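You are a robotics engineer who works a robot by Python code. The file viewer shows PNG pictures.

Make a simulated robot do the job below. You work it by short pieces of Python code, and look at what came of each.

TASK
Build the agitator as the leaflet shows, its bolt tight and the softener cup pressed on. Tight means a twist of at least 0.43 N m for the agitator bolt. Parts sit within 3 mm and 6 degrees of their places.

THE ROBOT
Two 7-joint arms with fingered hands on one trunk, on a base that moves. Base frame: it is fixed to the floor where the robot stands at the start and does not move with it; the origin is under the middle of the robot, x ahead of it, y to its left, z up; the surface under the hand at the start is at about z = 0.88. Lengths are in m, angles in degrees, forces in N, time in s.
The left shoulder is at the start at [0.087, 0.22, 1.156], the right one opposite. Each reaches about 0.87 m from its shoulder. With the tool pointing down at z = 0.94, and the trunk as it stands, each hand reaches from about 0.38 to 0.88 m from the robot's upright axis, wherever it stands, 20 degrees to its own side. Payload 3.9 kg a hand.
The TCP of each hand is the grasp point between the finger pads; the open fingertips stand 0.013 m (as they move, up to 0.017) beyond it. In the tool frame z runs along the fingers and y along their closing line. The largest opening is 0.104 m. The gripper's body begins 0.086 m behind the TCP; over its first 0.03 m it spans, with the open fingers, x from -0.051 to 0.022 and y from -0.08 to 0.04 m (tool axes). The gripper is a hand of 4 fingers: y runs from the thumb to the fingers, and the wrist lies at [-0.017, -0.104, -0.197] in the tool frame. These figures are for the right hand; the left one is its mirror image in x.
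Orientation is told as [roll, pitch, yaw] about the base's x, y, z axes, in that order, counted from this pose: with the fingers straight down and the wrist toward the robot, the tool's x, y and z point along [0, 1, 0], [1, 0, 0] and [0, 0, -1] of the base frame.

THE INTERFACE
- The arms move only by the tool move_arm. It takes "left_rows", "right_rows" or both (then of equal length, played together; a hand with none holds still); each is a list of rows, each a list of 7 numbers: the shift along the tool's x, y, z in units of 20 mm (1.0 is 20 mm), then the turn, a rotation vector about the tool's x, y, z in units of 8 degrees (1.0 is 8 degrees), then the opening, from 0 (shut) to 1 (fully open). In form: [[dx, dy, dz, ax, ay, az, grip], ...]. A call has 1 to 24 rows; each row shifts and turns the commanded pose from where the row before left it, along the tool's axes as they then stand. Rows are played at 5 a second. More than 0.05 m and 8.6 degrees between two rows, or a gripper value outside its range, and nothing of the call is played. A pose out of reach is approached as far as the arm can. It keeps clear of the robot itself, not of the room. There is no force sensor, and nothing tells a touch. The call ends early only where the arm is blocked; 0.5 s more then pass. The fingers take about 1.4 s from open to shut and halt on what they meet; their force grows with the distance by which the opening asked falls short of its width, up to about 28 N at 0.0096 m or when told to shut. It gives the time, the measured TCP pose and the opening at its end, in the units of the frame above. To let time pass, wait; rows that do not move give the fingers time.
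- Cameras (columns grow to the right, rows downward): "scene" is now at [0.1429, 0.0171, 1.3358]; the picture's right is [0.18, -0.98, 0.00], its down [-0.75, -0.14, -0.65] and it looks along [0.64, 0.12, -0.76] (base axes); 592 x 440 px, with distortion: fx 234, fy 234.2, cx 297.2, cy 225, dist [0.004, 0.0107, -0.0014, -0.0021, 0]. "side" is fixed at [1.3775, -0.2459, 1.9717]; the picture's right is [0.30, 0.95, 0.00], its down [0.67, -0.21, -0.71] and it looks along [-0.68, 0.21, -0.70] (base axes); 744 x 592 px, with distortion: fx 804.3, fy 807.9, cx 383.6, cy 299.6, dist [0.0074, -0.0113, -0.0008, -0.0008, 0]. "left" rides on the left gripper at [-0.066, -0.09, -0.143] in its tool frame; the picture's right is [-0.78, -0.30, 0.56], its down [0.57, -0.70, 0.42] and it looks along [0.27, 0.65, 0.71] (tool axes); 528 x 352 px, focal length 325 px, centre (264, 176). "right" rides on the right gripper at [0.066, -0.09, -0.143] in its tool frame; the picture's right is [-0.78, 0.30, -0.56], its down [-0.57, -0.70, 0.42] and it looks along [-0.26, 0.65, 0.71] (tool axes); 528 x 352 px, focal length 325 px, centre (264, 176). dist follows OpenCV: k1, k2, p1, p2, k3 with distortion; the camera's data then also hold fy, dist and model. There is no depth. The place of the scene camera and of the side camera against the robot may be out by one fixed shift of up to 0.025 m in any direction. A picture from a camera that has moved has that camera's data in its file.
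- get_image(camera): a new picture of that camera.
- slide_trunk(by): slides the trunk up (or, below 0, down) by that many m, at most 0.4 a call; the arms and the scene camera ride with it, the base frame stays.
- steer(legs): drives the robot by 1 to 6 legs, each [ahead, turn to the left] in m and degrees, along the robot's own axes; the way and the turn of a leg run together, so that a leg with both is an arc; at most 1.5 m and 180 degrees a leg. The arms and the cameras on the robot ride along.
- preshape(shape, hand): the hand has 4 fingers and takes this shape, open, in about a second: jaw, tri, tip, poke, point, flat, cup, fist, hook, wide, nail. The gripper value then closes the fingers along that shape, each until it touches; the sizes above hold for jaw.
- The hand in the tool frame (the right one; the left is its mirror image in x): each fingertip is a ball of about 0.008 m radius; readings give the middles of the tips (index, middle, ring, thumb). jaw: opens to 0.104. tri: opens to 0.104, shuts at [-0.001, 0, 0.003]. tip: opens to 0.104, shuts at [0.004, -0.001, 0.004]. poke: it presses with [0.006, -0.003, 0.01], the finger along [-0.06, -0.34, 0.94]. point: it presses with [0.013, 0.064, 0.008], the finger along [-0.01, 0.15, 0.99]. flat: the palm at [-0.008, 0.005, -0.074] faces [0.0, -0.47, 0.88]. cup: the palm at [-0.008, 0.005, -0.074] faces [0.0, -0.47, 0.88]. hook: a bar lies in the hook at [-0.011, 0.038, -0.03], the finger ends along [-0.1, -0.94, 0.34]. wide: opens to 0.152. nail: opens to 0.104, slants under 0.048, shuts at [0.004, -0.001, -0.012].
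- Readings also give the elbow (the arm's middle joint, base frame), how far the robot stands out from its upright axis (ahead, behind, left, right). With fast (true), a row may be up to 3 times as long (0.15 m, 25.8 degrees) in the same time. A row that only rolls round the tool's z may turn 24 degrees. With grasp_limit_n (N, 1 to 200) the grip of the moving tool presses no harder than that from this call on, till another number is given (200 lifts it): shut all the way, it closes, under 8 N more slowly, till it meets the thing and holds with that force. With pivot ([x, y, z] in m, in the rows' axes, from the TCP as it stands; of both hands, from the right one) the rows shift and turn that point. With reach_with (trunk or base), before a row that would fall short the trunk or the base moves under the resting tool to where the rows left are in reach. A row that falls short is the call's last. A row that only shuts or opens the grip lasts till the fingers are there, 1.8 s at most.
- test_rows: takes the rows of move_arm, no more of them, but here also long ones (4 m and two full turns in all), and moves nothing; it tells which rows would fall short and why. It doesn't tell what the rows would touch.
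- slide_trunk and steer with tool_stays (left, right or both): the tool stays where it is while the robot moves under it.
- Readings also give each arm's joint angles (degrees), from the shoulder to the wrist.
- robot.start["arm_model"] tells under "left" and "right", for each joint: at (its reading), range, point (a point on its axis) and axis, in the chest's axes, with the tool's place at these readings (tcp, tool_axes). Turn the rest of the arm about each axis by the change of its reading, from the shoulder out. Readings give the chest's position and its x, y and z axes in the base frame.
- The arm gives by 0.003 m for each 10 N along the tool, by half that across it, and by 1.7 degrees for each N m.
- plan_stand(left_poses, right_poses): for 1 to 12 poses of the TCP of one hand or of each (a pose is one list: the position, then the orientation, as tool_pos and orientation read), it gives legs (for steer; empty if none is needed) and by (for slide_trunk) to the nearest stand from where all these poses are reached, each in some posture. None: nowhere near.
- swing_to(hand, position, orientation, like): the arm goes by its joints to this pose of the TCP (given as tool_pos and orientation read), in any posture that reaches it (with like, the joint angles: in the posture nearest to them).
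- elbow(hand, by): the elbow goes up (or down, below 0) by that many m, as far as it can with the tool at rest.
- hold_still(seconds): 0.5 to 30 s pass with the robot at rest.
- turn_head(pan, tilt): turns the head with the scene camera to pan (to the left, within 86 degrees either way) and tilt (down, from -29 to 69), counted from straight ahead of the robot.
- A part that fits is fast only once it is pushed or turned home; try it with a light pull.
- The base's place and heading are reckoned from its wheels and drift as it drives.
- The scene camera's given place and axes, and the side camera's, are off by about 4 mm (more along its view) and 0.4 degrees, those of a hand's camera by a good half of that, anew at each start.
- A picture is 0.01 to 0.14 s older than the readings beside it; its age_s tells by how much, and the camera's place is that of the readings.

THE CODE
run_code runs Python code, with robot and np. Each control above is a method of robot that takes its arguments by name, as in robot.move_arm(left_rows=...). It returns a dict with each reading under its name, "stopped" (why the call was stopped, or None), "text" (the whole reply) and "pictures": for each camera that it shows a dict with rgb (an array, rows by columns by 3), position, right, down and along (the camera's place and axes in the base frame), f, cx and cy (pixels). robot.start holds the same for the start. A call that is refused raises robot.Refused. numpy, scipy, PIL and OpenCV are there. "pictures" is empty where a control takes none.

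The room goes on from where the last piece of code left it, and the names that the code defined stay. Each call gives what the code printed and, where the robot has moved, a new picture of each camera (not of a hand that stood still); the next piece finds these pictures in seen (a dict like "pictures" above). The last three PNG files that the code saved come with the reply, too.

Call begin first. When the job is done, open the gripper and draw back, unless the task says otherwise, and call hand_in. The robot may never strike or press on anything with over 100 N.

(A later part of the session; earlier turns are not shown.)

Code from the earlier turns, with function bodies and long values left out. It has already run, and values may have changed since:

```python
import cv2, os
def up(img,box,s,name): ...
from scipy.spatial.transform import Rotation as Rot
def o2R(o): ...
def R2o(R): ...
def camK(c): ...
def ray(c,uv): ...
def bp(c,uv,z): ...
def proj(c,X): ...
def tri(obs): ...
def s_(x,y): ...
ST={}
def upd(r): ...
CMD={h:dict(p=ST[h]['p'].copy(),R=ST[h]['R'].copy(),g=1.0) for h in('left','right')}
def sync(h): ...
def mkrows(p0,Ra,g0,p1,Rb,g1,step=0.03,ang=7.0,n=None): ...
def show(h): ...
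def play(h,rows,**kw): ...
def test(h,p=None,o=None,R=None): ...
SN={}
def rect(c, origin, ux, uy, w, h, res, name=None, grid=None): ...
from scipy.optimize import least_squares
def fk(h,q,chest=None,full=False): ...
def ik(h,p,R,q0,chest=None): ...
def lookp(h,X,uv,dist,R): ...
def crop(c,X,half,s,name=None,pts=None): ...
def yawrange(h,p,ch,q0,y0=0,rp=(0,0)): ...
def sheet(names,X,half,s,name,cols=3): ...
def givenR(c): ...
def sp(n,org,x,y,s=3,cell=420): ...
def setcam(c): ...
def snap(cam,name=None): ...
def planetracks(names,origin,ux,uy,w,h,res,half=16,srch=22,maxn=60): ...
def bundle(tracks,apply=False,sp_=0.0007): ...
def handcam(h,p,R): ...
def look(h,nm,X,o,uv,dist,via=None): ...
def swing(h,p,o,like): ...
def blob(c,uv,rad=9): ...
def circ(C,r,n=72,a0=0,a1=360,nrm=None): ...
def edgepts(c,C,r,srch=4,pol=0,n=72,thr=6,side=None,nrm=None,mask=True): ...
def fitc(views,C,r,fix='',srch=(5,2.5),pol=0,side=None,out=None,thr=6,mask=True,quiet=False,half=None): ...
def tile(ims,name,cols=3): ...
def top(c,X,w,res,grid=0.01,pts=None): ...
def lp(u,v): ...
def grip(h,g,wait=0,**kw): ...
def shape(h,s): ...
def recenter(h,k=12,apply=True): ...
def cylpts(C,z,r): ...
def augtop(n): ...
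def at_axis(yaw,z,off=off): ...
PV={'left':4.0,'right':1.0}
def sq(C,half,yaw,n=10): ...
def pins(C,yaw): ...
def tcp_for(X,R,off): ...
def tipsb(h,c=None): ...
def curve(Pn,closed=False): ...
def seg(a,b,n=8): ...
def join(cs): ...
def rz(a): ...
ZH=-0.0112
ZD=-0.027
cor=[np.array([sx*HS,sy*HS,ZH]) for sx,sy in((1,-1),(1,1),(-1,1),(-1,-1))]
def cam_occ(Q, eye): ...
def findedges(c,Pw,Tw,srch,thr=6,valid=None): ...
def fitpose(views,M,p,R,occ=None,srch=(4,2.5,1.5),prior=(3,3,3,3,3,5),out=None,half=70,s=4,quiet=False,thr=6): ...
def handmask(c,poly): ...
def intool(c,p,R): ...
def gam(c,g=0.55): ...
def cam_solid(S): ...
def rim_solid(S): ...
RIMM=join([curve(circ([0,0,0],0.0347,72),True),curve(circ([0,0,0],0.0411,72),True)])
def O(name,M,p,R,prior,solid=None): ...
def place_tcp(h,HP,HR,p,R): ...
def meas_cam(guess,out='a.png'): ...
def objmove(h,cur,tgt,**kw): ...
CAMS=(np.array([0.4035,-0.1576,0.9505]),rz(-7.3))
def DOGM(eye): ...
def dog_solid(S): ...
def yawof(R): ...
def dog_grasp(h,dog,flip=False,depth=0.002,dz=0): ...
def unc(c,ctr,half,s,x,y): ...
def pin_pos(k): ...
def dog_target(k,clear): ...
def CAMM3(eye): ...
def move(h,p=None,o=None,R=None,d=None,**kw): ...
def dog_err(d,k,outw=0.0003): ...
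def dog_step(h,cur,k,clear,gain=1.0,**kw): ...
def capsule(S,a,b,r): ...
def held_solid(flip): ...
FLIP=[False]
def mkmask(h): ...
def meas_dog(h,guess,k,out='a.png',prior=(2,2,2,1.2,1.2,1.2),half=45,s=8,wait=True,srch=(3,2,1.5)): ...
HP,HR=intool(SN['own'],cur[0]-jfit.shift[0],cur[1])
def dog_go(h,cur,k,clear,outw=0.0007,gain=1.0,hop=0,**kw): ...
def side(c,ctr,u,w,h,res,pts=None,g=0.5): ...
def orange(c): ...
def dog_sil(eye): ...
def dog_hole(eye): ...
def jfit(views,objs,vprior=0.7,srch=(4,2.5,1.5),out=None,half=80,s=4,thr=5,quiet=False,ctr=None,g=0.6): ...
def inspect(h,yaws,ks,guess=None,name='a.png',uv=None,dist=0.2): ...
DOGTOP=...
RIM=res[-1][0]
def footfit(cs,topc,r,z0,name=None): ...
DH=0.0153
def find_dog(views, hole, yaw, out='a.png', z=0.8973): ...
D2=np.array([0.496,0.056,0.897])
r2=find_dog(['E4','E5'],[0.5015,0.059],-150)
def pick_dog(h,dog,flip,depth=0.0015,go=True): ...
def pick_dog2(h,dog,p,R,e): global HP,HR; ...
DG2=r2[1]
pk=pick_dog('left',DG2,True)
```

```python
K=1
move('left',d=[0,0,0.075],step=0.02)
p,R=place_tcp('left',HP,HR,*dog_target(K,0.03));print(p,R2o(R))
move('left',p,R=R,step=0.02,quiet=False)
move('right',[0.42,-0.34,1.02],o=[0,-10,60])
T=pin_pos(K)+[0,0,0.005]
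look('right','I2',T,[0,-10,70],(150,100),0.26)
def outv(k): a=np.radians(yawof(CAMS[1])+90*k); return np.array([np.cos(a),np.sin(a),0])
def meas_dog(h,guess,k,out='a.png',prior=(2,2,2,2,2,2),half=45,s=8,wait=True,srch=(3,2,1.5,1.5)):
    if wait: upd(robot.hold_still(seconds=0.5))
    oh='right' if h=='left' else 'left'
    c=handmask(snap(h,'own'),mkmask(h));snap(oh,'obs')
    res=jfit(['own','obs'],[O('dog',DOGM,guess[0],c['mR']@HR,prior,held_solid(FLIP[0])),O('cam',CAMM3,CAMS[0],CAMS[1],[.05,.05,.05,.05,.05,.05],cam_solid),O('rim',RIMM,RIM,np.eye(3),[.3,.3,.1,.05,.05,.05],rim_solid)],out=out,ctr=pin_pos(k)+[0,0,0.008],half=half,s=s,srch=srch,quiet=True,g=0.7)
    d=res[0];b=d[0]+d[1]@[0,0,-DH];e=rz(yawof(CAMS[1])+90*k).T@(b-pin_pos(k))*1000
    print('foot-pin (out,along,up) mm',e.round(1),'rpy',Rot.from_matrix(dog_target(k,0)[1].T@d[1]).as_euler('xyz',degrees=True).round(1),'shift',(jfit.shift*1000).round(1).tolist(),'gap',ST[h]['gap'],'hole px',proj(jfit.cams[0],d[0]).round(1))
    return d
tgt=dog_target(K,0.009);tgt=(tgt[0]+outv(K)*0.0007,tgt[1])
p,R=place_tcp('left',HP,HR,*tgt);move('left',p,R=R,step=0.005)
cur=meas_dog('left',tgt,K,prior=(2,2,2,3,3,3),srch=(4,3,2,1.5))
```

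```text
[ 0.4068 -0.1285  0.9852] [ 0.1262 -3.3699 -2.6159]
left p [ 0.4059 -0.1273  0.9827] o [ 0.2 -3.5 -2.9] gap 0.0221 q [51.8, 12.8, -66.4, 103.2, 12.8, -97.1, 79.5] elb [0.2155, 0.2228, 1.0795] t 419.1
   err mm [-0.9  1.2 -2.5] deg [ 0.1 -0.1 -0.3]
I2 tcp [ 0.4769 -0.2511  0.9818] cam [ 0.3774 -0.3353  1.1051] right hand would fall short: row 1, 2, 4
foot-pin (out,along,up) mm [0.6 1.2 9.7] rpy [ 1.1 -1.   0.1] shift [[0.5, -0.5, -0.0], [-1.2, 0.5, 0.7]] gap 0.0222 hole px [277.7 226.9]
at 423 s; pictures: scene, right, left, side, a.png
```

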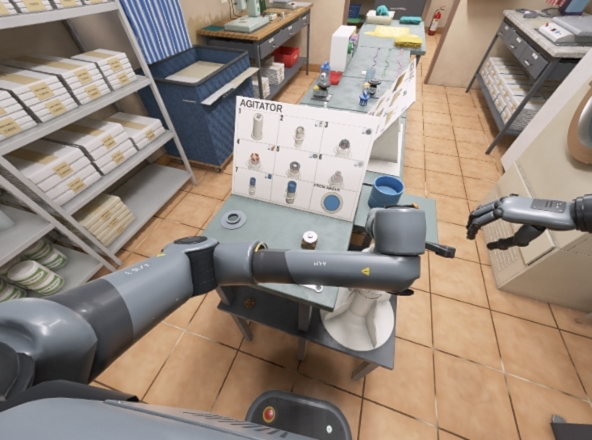

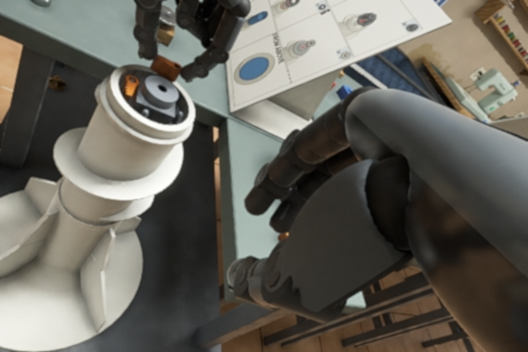

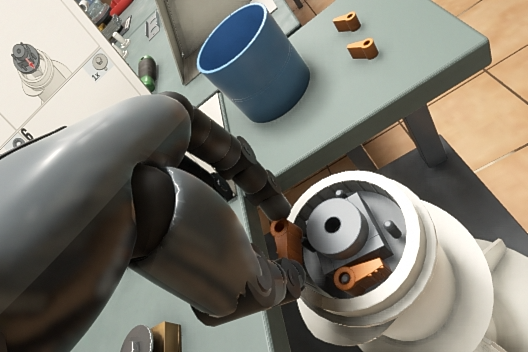

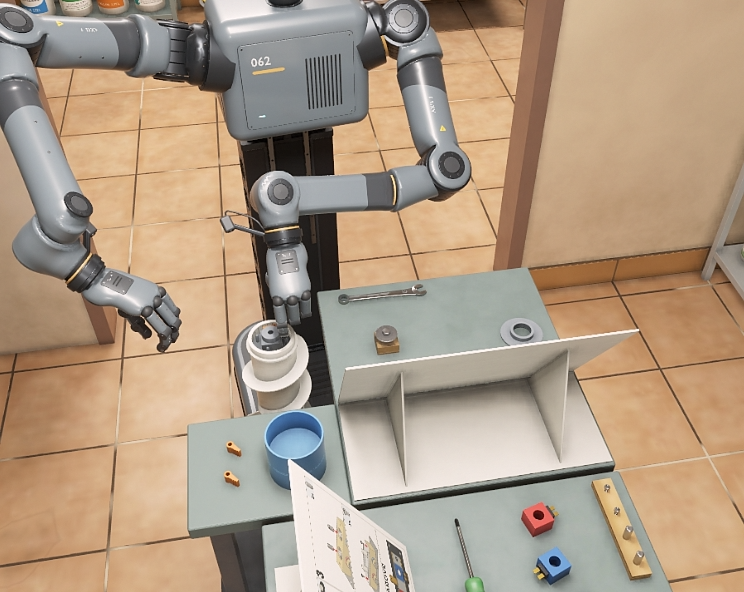

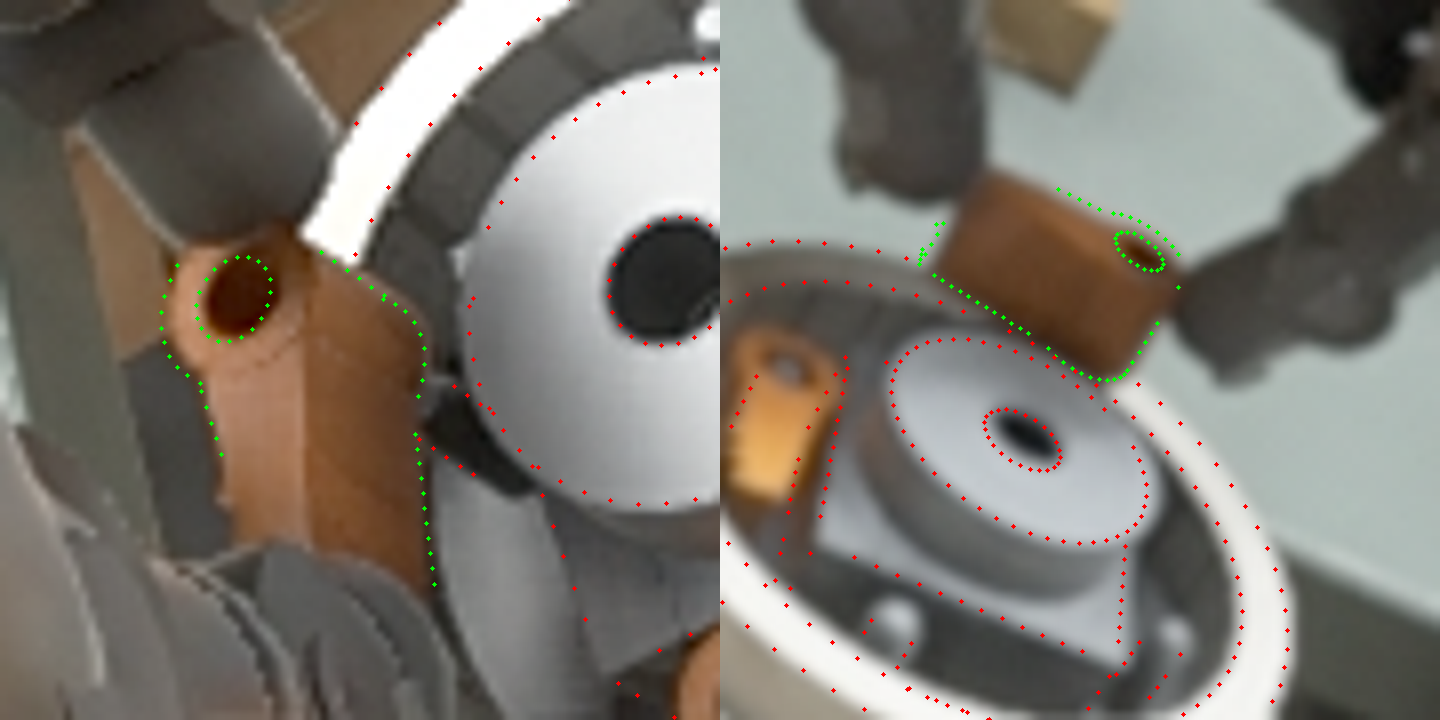

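```python
show('right')
R=o2R([0,-10,70]);print(test('right',lookp('right',T,(150,100),0.26,R),R=R))
import inspect as _ins
def jfit(views,objs,vprior=0.7,srch=(4,2.5,1.5),out=None,half=80,s=4,thr=5,quiet=False,ctr=None,g=0.6):
    raw=[SN[v] if isinstance(v,str) else v for v in views]
    views=[gam(v,g) for v in raw];no=len(objs);nv=len(views);x=np.zeros(6*no+3*nv);org_=[orange(v)['rgb'] for v in raw]
    def pose(x,k): o=objs[k];return o['p']+x[6*k:6*k+3]*1e-3,Rot.from_rotvec(np.radians(x[6*k+3:6*k+6])).as_matrix()@o['R']
    def cam(x,j): return dict(views[j],position=np.array(views[j]['position'])+x[6*no+3*j:6*no+3*j+3]*1e-3)
    for sr in srch:
        D_=[]
        for j in range(nv):
            c=cam(x,j);eye=np.array(c['position'])
            for k,o in enumerate(objs):
              pp,RR=pose(x,k)
              parts=([(dog_sil,1,1),(dog_hole,0,1.3)] if sr>2.2 else [(dog_sil,0,1),(dog_hole,0,1.5)]) if o['name'].startswith('dog') else [(o['M'],0,1)]
              for M_,oc,w in parts:
                Mv=M_(RR.T@(eye-pp)) if callable(M_) else M_;Pw=pp+Mv[0]@RR.T;val=np.ones(len(Pw),bool)
                for k2,o2 in enumerate(objs):
                    if o2.get('solid') is not None:
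                        p2,R2=pose(x,k2);v=eye-Pw;v/=np.linalg.norm(v,axis=1)[:,None]
                        S_=Pw[:,None]+np.linspace(0.001,0.09,90)[None,:,None]*v[:,None]
                        val&=~o2['solid']((S_-p2)@R2).any(1)
                idx,E,N=findedges(dict(c,rgb=org_[j]) if oc else c,Pw,Mv[1]@RR.T,sr*(1.4 if oc else 1),thr=12 if oc else thr,valid=val)
                if len(idx): D_.append((j,k,Mv[0][idx],E,N,w))
        pr=np.r_[np.concatenate([o['prior'] for o in objs]),np.full(3*nv,vprior)]
        def f(x):
            o=[];cs=[cam(x,j) for j in range(nv)];ps=[pose(x,k) for k in range(no)]
            for j,k,Q,E,N,w in D_:
                e=((np.atleast_2d(proj(cs[j],ps[k][0]+Q@ps[k][1].T))-E)*N).sum(1)/(0.4*sr/1.5)
                o.append(np.sign(e)*np.sqrt(np.log1p(e*e))*0.6*sr/1.5*w)
            return np.r_[np.concatenate(o),x/pr]
        so=least_squares(f,x);x=so.x
    res=[pose(x,k) for k in range(no)]
    if not quiet:
        for k,(pp,RR) in enumerate(res): print(objs[k].get('name',k),pp,'rpy',Rot.from_matrix(RR).as_euler('xyz',degrees=True).round(1),'n',[len(d[2]) for d in D_ if d[1]==k])
        print('view shifts',x[6*no:].reshape(-1,3).round(1).tolist())
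    if out:
        ims=[]
        for j in range(nv):
            c=cam(x,j);ct=res[0][0] if ctr is None else ctr;a=crop(c,ct,half,s).copy();uv=proj(c,ct);o_=np.round(uv-half)
            for jj,k,Q,E,N,w in D_:
                if jj==j:
                    for u in np.atleast_2d(proj(c,res[k][0]+Q@res[k][1].T)): cv2.circle(a,tuple(int(round(t)) for t in (u-o_+0.5)*s-0.5),2 if s>5 else 1,(0,255,0) if k==0 else (255,0,0),-1)
            ims.append(a)
        tile(ims,out)
    jfit.shift=x[6*no:].reshape(-1,3)*1e-3; jfit.cams=[cam(x,j) for j in range(nv)]
    return res
look('right','I2',T,[0,-10,60],(150,100),0.25)
cur=meas_dog('left',cur,K,prior=(2,2,2,3,3,3),srch=(3,2,1.5,1.5))
```

```text
right p [ 0.4172 -0.3395  1.0195] o [-0.2 -9.6 59.9] gap 0.0252 q [-64.2, 125.4, 47.0, 95.5, 165.0, -42.7, -78.4] elb [0.0585, -0.4683, 1.3665] t 422.7
right hand would fall short: row 1, 2, 4, 5, 6, 8, 9, 10, 11, 12 (row 1: joint 1, 5 at its end (1 is at the shoulder); short by 0.01 m and 1.0 degrees; another posture of the arm reaches the last pose; with reach_with the robot looks for a place from which the rows are in reach)
right fingertips at the last pose, as now bent (base frame): [[0.476, -0.229, 0.982], [0.495, -0.235, 0.982], [0.513, -0.242, 0.986], [0.47, -0.271, 0.976]]
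I2 tcp [ 0.4584 -0.2528  0.9756] cam [ 0.3458 -0.3185  1.0989] right hand would fall short: row 1, 3, 5
foot-pin (out,along,up) mm [0.5 0.7 9.3] rpy [-0.9  0.   2.1] shift [[0.4, -0.6, 0.1], [-1.0, 0.7, 0.1]] gap 0.0222 hole px [278.8 226.3]
at 423 s; pictures: scene, side, a.png
```

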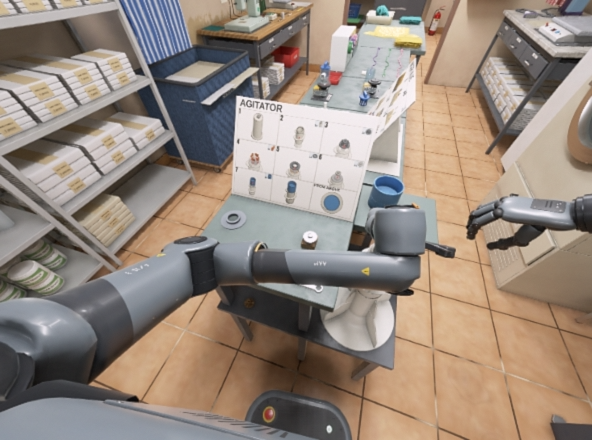

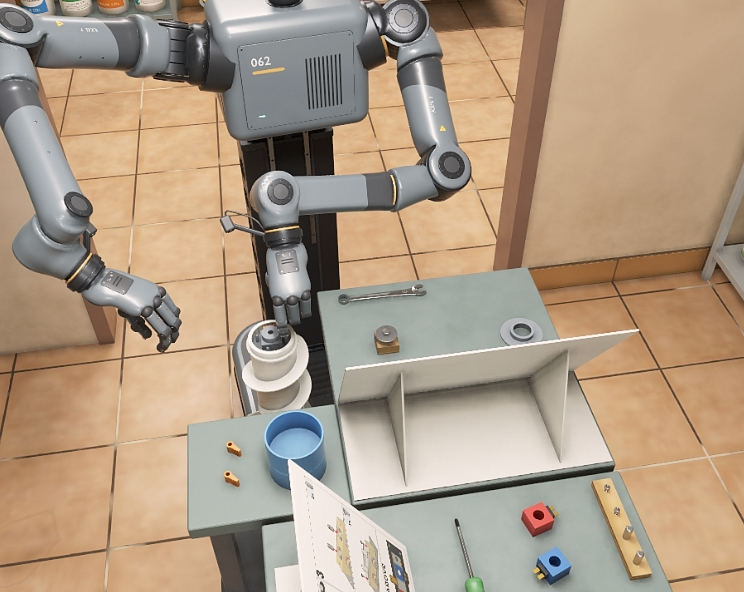

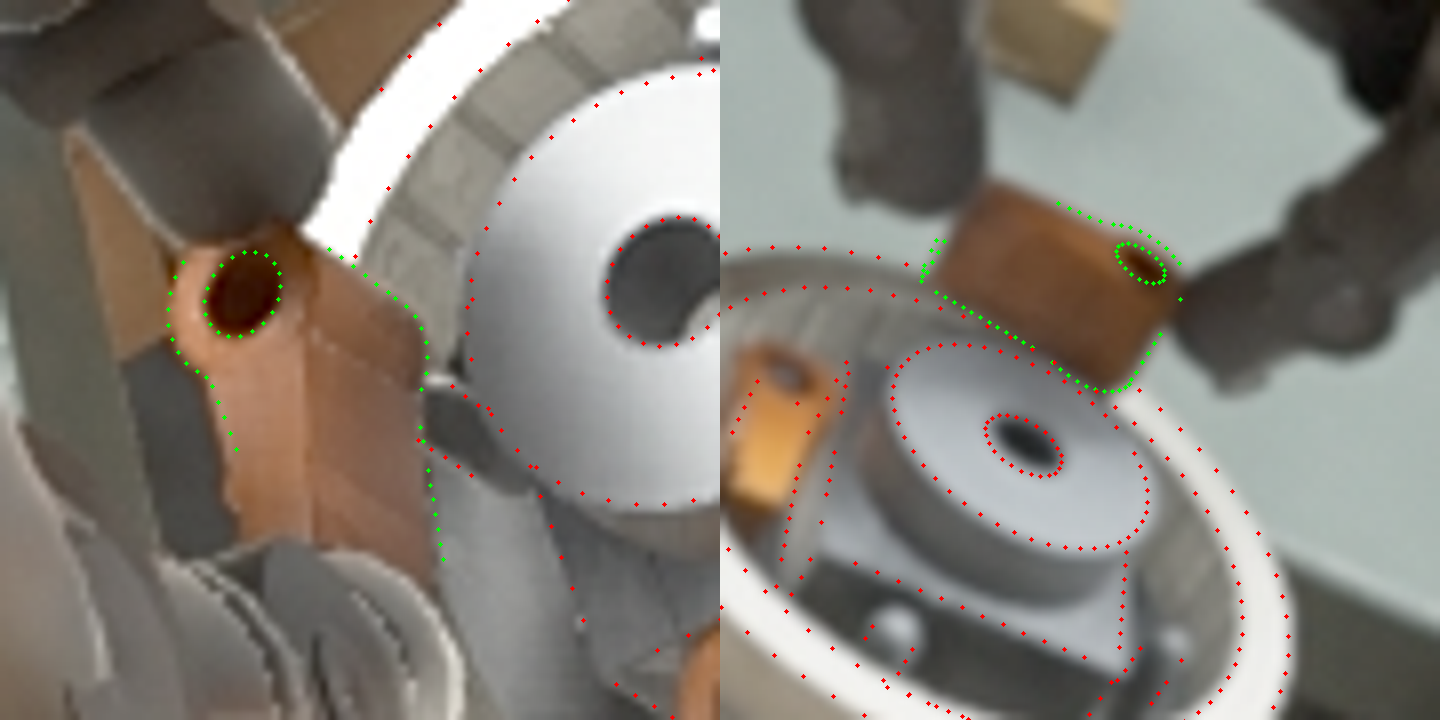

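```python
CAMM2=join([curve(circ([0,0,0],0.0046,24),True),curve(circ([0,0,0],0.0158,48),True)]+[seg(cor[i],cor[(i+1)%4],12) for i in range(4)]+[seg(c_,c_+[0,0,ZD-ZH],5) for c_ in cor])
r=upd(robot.elbow(hand='right',by=-0.25));show('right');print(CMD['right']['p'])
look('right','I2',T,[0,-10,68],(150,100),0.255)
cur=dog_go('left',cur,K,0.004)
```

```text
right p [ 0.4173 -0.3395  1.0195] o [-0.2 -9.6 59.9] gap 0.0252 q [-64.2, 125.4, 47.0, 95.5, 165.0, -42.7, -78.4] elb [0.0585, -0.4683, 1.3665] t 423.6
[ 0.4195 -0.34    1.0198]
I2 tcp [ 0.4736 -0.2494  0.9787] cam [ 0.3712 -0.3301  1.102 ] right hand would fall short: row 1, 3, 4
foot-pin (out,along,up) mm [-0.9 -0.2  6.1] rpy [ 0.8  1.1 -3.7] shift [[0.8, -1.2, 0.7], [-1.2, 0.5, 0.4]] gap 0.0222 hole px [278.9 226.2]
at 425 s; pictures: scene, left, side, a.png
```

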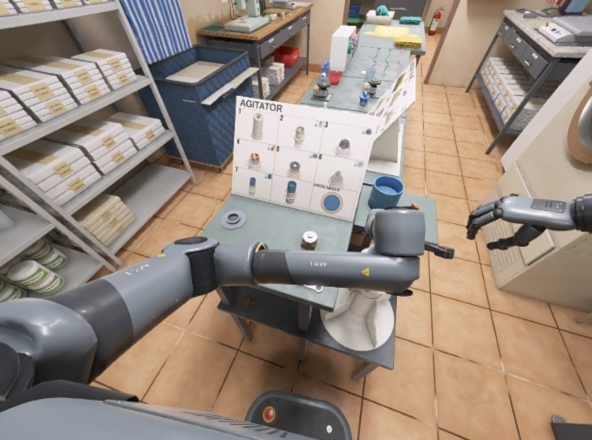

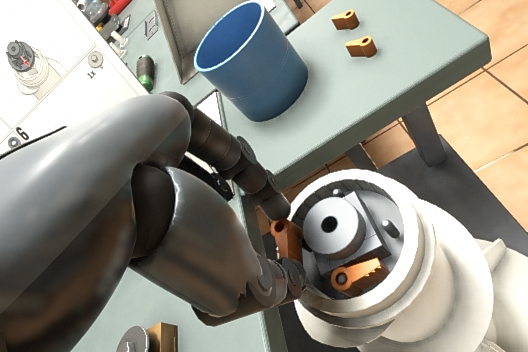

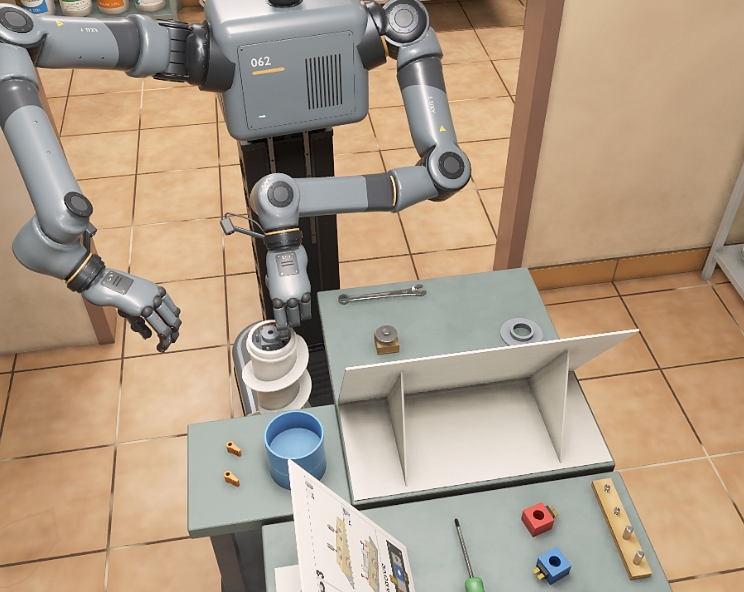

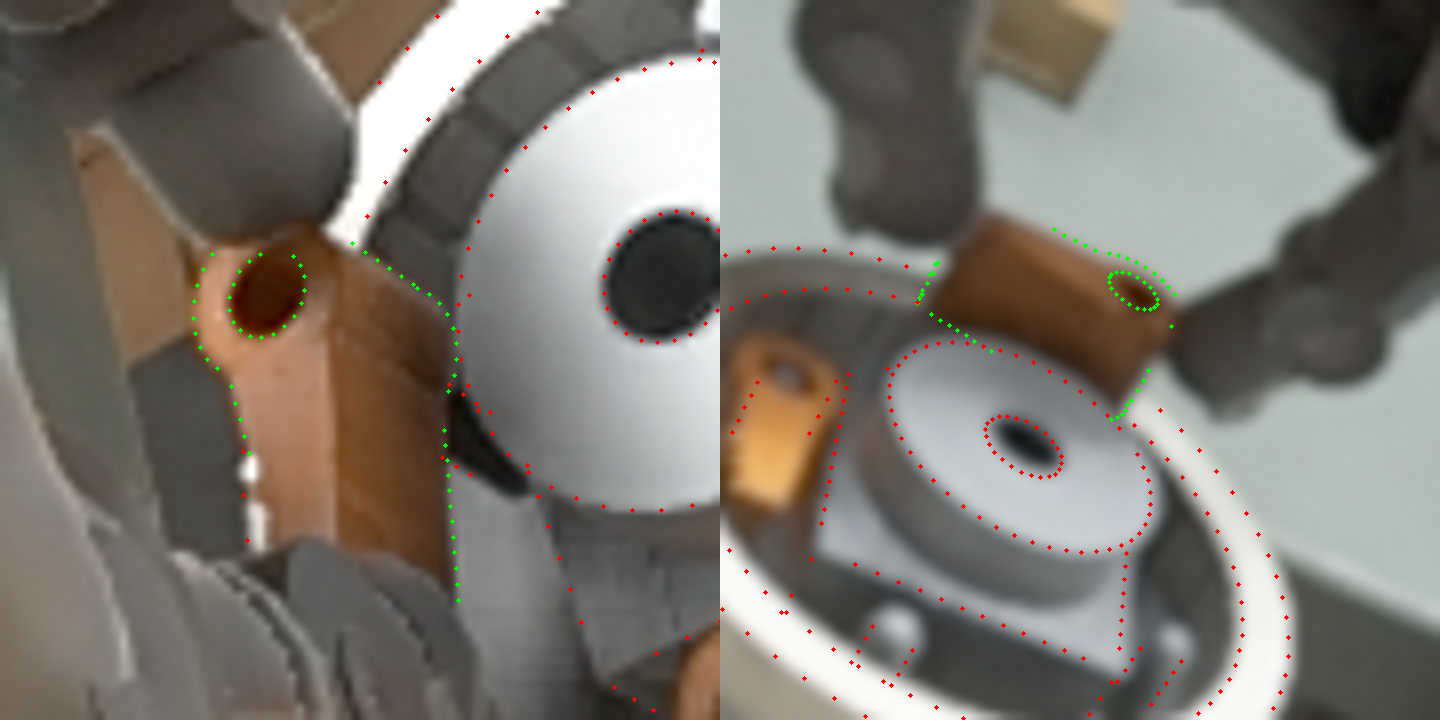

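```python
move('right',[0.42,-0.40,1.10],o=[0,-5,45])
q,e=ik('right',np.array([0.44,-0.40,1.10]),o2R([0,-5,50]),[10,55,15,110,85,-90,-20]); print(q,e)
swing('right',np.array([0.44,-0.40,1.10]),[0,-5,50],q); PV['right']=0.2
look('right','I2',T,[0,-10,68],(150,100),0.255)
cur=meas_dog('left',cur,K)
```

```text
[ 17.6924  57.5939  15.5379 102.2744  87.8665 -92.1766 -32.3079] 0.00017325723503073962
right p [ 0.4397 -0.3994  1.0999] o [ 0.  -4.9 49.9] gap 0.0252 q [16.3, 62.1, 13.4, 102.0, 91.7, -88.2, -32.3] elb [0.0554, -0.4769, 1.1363] t 429.1
None [-0.3  0.6 -0.1]
I2 tcp [ 0.4736 -0.2494  0.9787] cam [ 0.3712 -0.3301  1.102 ] every row is in reach
right fingertips a
foot-pin (out,along,up) mm [-0.3 -0.9  5. ] rpy [ 1.3  0.7 -3.9] shift [[0.9, -1.0, 0.5], [-0.0, -1.0, -0.3]] gap 0.0214 hole px [278.9 226.2]
at 432 s; pictures: scene, right, side, a.png
```

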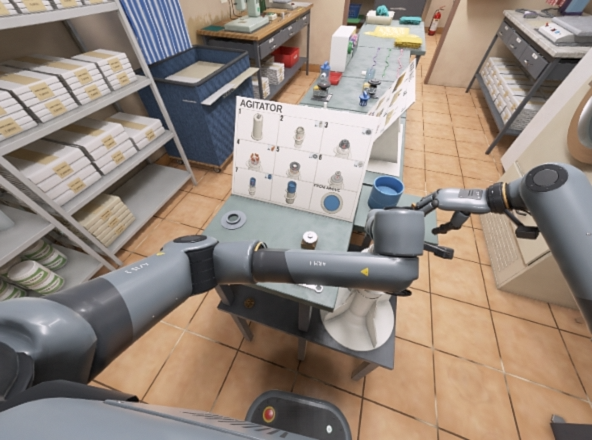

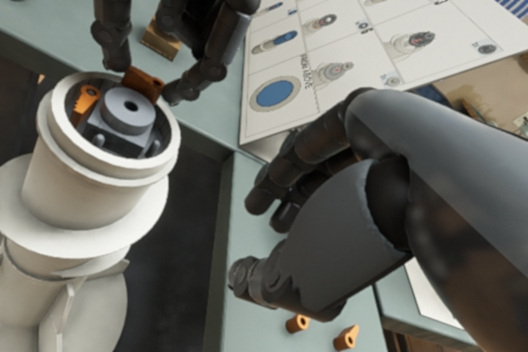

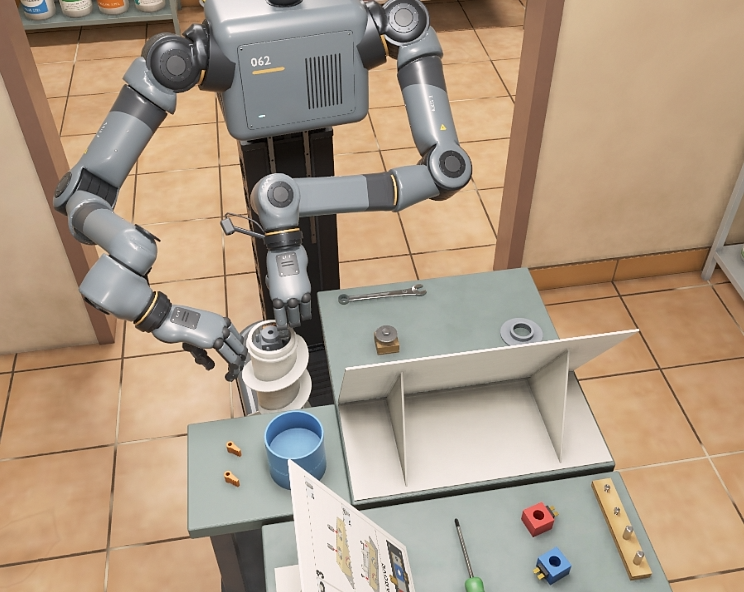

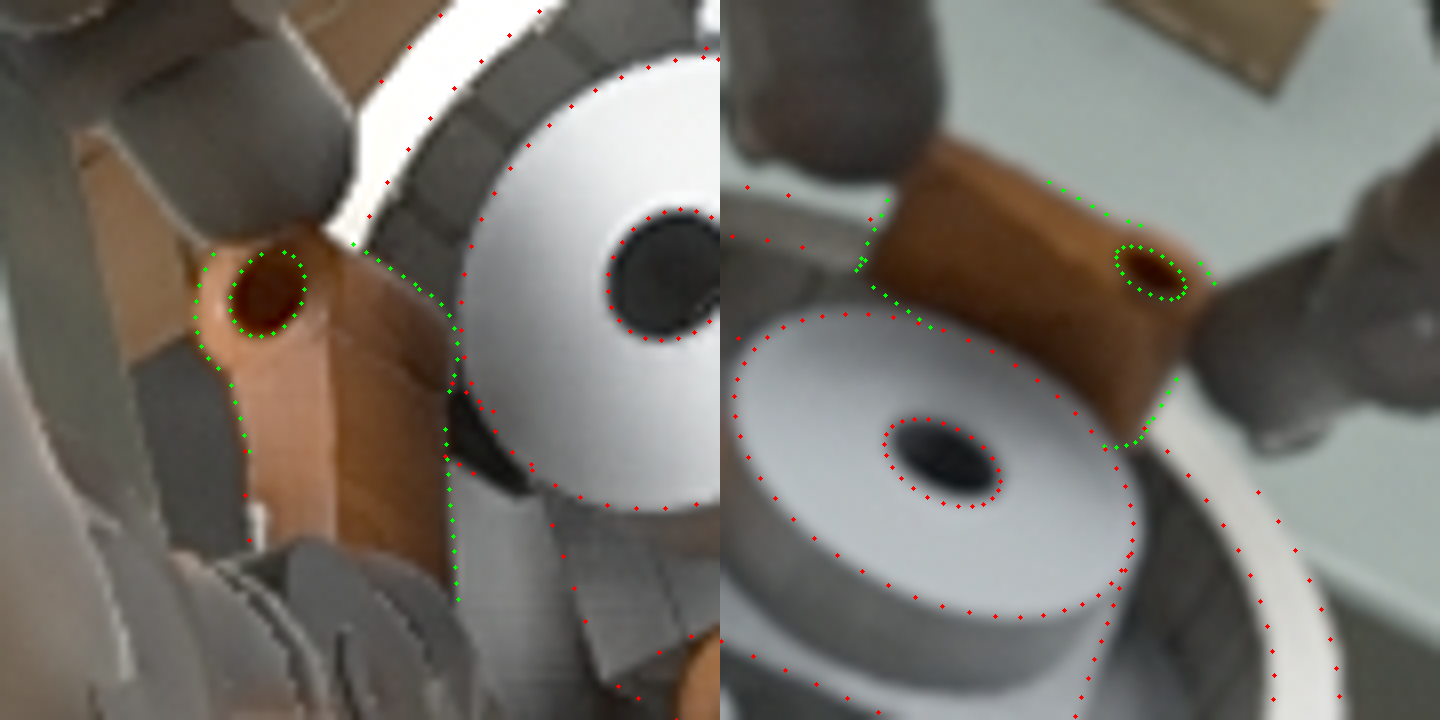

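```python
HP,HR=intool(SN['own'],cur[0]-jfit.shift[0],cur[1]);print(HP)
tgt=dog_target(K,0.005);tgt=(tgt[0]+outv(K)*0.0008,tgt[1])
objmove('left',cur,tgt,ang=2)
cur=meas_dog('left',tgt,K,out=None)
cur=dog_go('left',cur,K,0.003,outw=0.0008,gain=0.7,out=None)
cur=dog_go('left',cur,K,0.0012,outw=0.0008,gain=0.6)
```

```text
[-0.0058  0.0073  0.0003]
foot-pin (out,along,up) mm [ 1.3 -0.5  4.9] rpy [1.1 0.4 1.5] shift [[0.8, -0.2, 0.2], [0.0, -0.7, -0.5]] gap 0.0214 hole px [278.8 226.3]
foot-pin (out,along,up) mm [ 0.3 -0.1  3.3] rpy [ 0.4  0.4 -0.5] shift [[0.8, -0.7, 0.9], [0.0, -0.7, -0.5]] gap 0.0214 hole px [278.9 226.2]
foot-pin (out,along,up) mm [1.5 0.4 0.5] rpy [-0.5  0.1 -1.4] shift [[0.2, -0.6, 0.0], [0.0, -0.8, -0.5]] gap 0.0214 hole px [278.5 226.3]
at 436 s; pictures: scene, left, side, a.png
```

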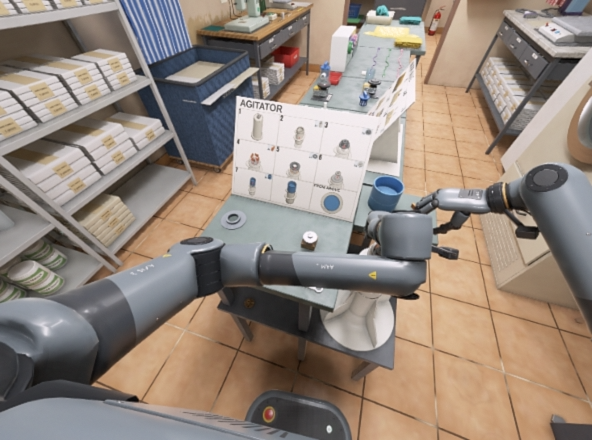

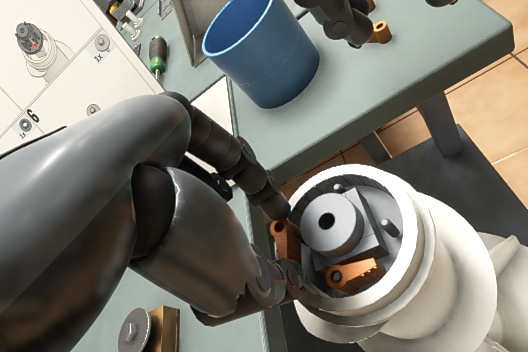

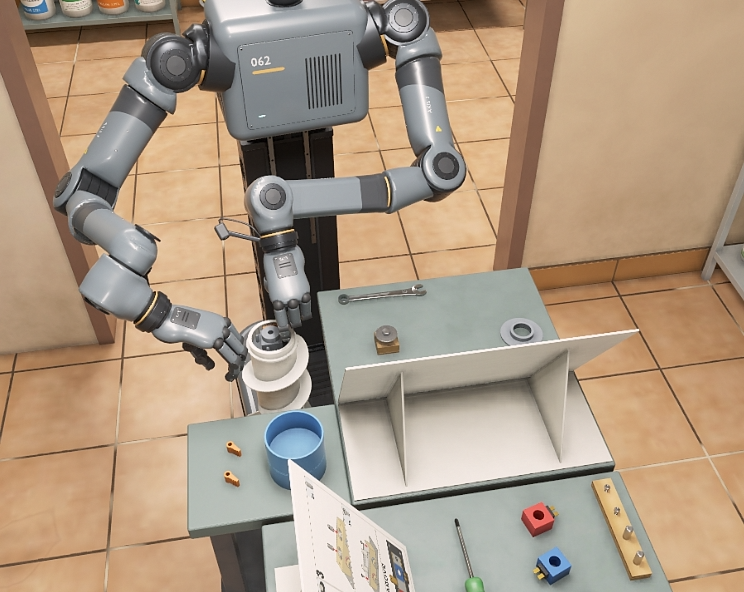

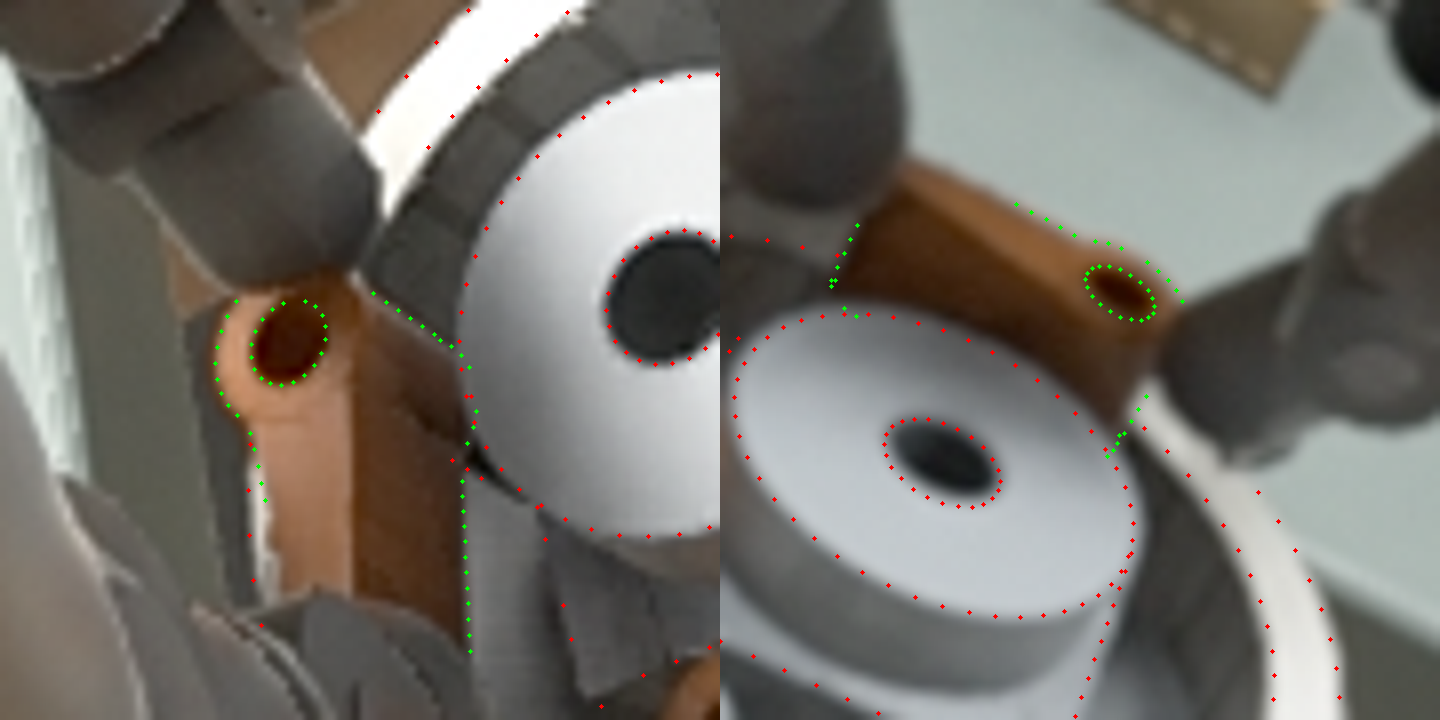

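```python
def dog_down(h,cur,k,zs,outw=0.0006,gain=0.45):
    for z in zs:
        ref=proj(jfit.cams[0],cur[0])
        cur=dog_go(h,cur,k,z,outw=outw,gain=gain,prior=(2,2,2,3,3,2))
        e=Rot.from_matrix(dog_target(k,0)[1].T@cur[1]).as_euler('xyz',degrees=True)
        if max(abs(e[0]),abs(e[1]))>4.5 or np.linalg.norm(proj(jfit.cams[0],cur[0])-ref)>1.3: print('CONTACT');break
    return cur
cur=dog_down('left',cur,K,[-0.0013,-0.003])
```

```text
foot-pin (out,along,up) mm [ 0.5 -0.3 -1.3] rpy [ 0.5  1.6 -2.2] shift [[1.0, -0.7, 0.4], [0.0, -0.7, -0.5]] gap 0.0214 hole px [278.7 226.2]
foot-pin (out,along,up) mm [ 0.3 -0.7 -3.3] rpy [ 0.4  1.  -1.9] shift [[0.7, -1.0, 0.4], [0.0, -0.5, -0.8]] gap 0.0214 hole px [278.7 226.3]
at 438 s; pictures: scene, left, side, a.png
```

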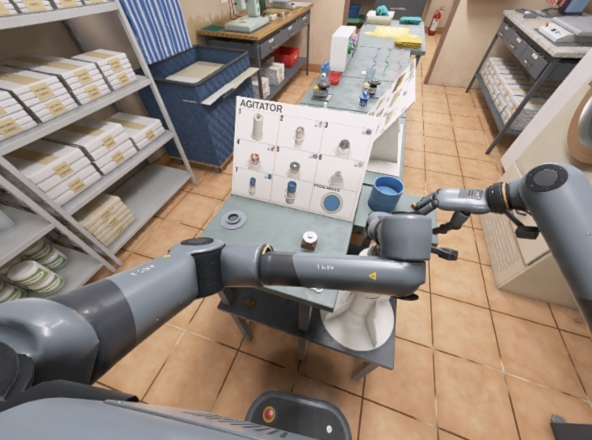

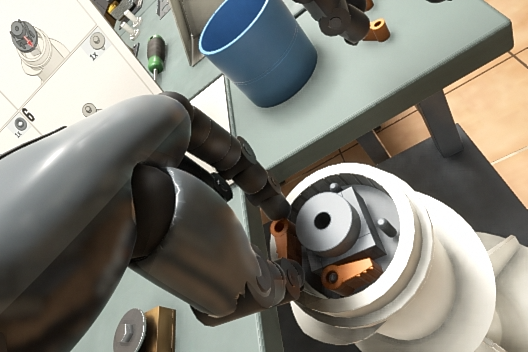

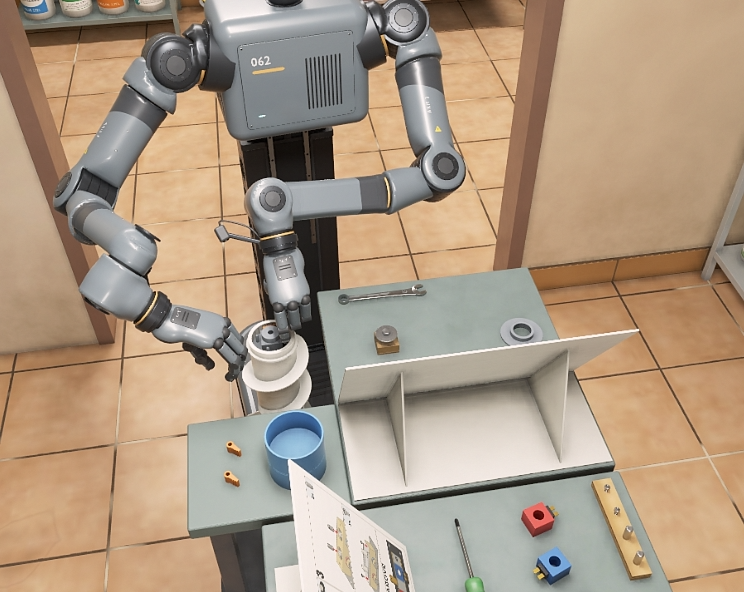

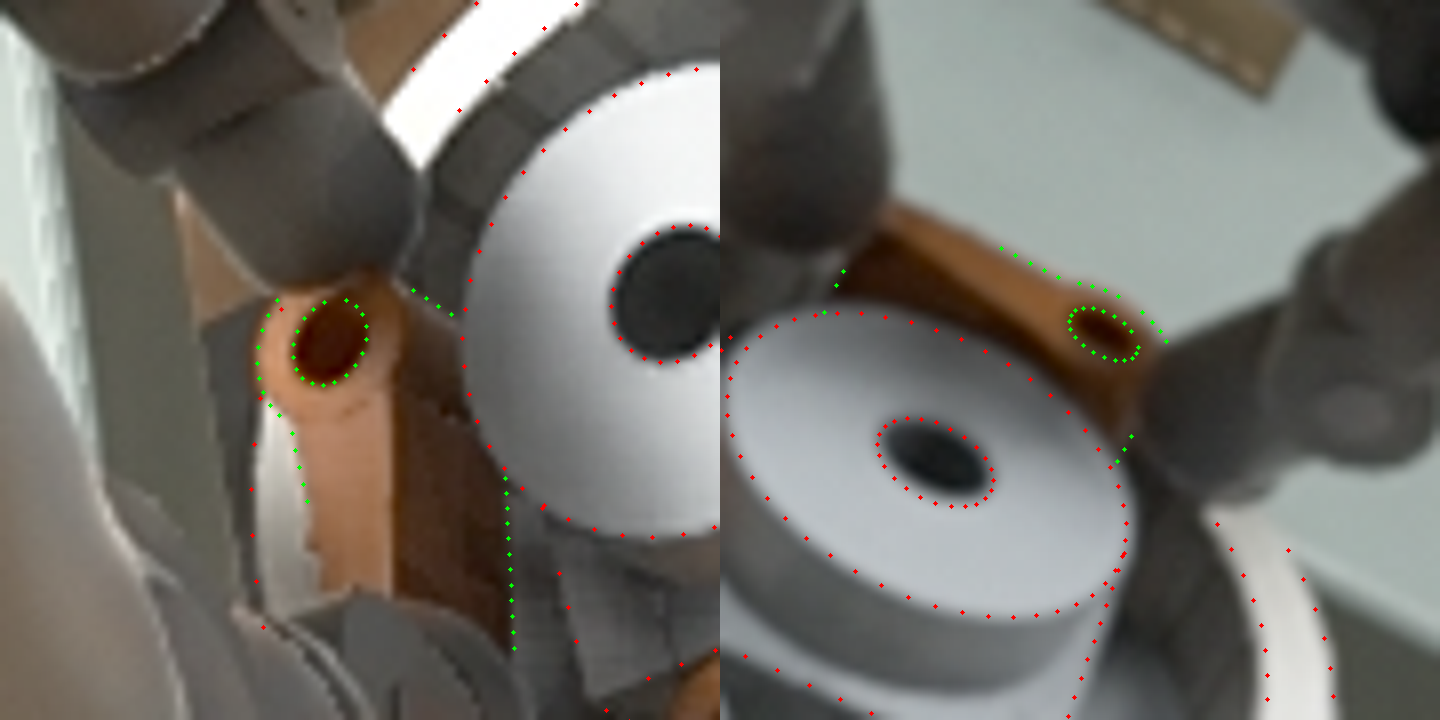

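```python
move('left',d=[0,0,-0.0018],n=3,learn=False)
grip('left',0.36,2)
move('left',d=[0,0,0.04],step=0.006,learn=False)
print(ST['left']['p'],ST['right']['p'])
import inspect as _i
```

```text
[ 0.4059 -0.1283  0.9907] [ 0.4746 -0.2483  0.9782]
at 443 s; pictures: scene, left, side
```

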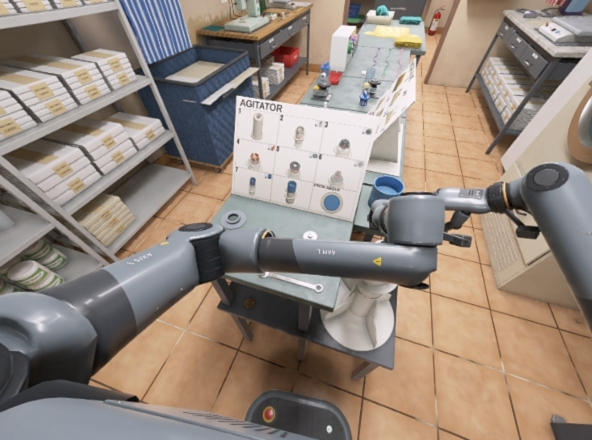

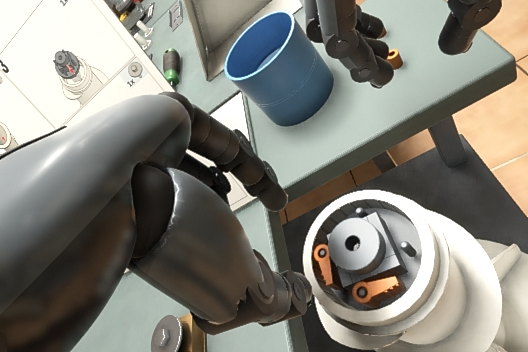

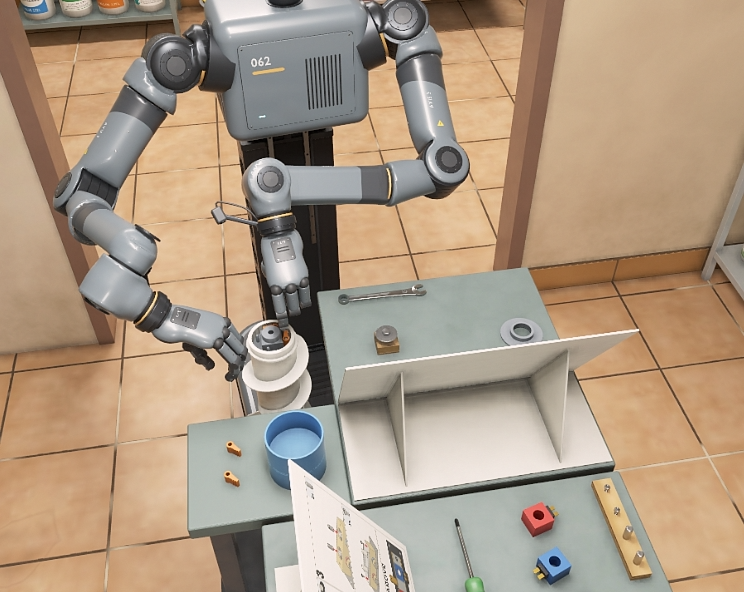

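```python
move('right',d=[0,-0.06,0.05],step=0.015)
print(ST['right']['q'])
move('right',p=[0.46,-0.36,1.10],o=[0,0,45])
print(ST['right']['q'])
res=inspect('left',[-90,-20],[1,2])
```

```text
[24.0, 52.1, 0.3, 95.9, 93.0, -86.0, -47.6]
[22.8, 62.1, 4.0, 105.0, 84.4, -86.8, -20.8]
dog 1 top - pin top mm [ 0.   0.5 -0.2] rpy vs nominal [-0.1  0.6  1.2]
dog 2 top - pin top mm [-0.  -0.1 -0.2] rpy vs nominal [-0.1 -0.4  2.9]
cam [ 0.4035 -0.1575  0.9505] -7.1025451984584 rim [ 0.4026 -0.1575  0.9384] [[0.0011, -0.0014, 0.0012], [0.0009, -0.0014, 0.0005]]
at 453 s; pictures: scene, right, left, side, a.png, b.png
```

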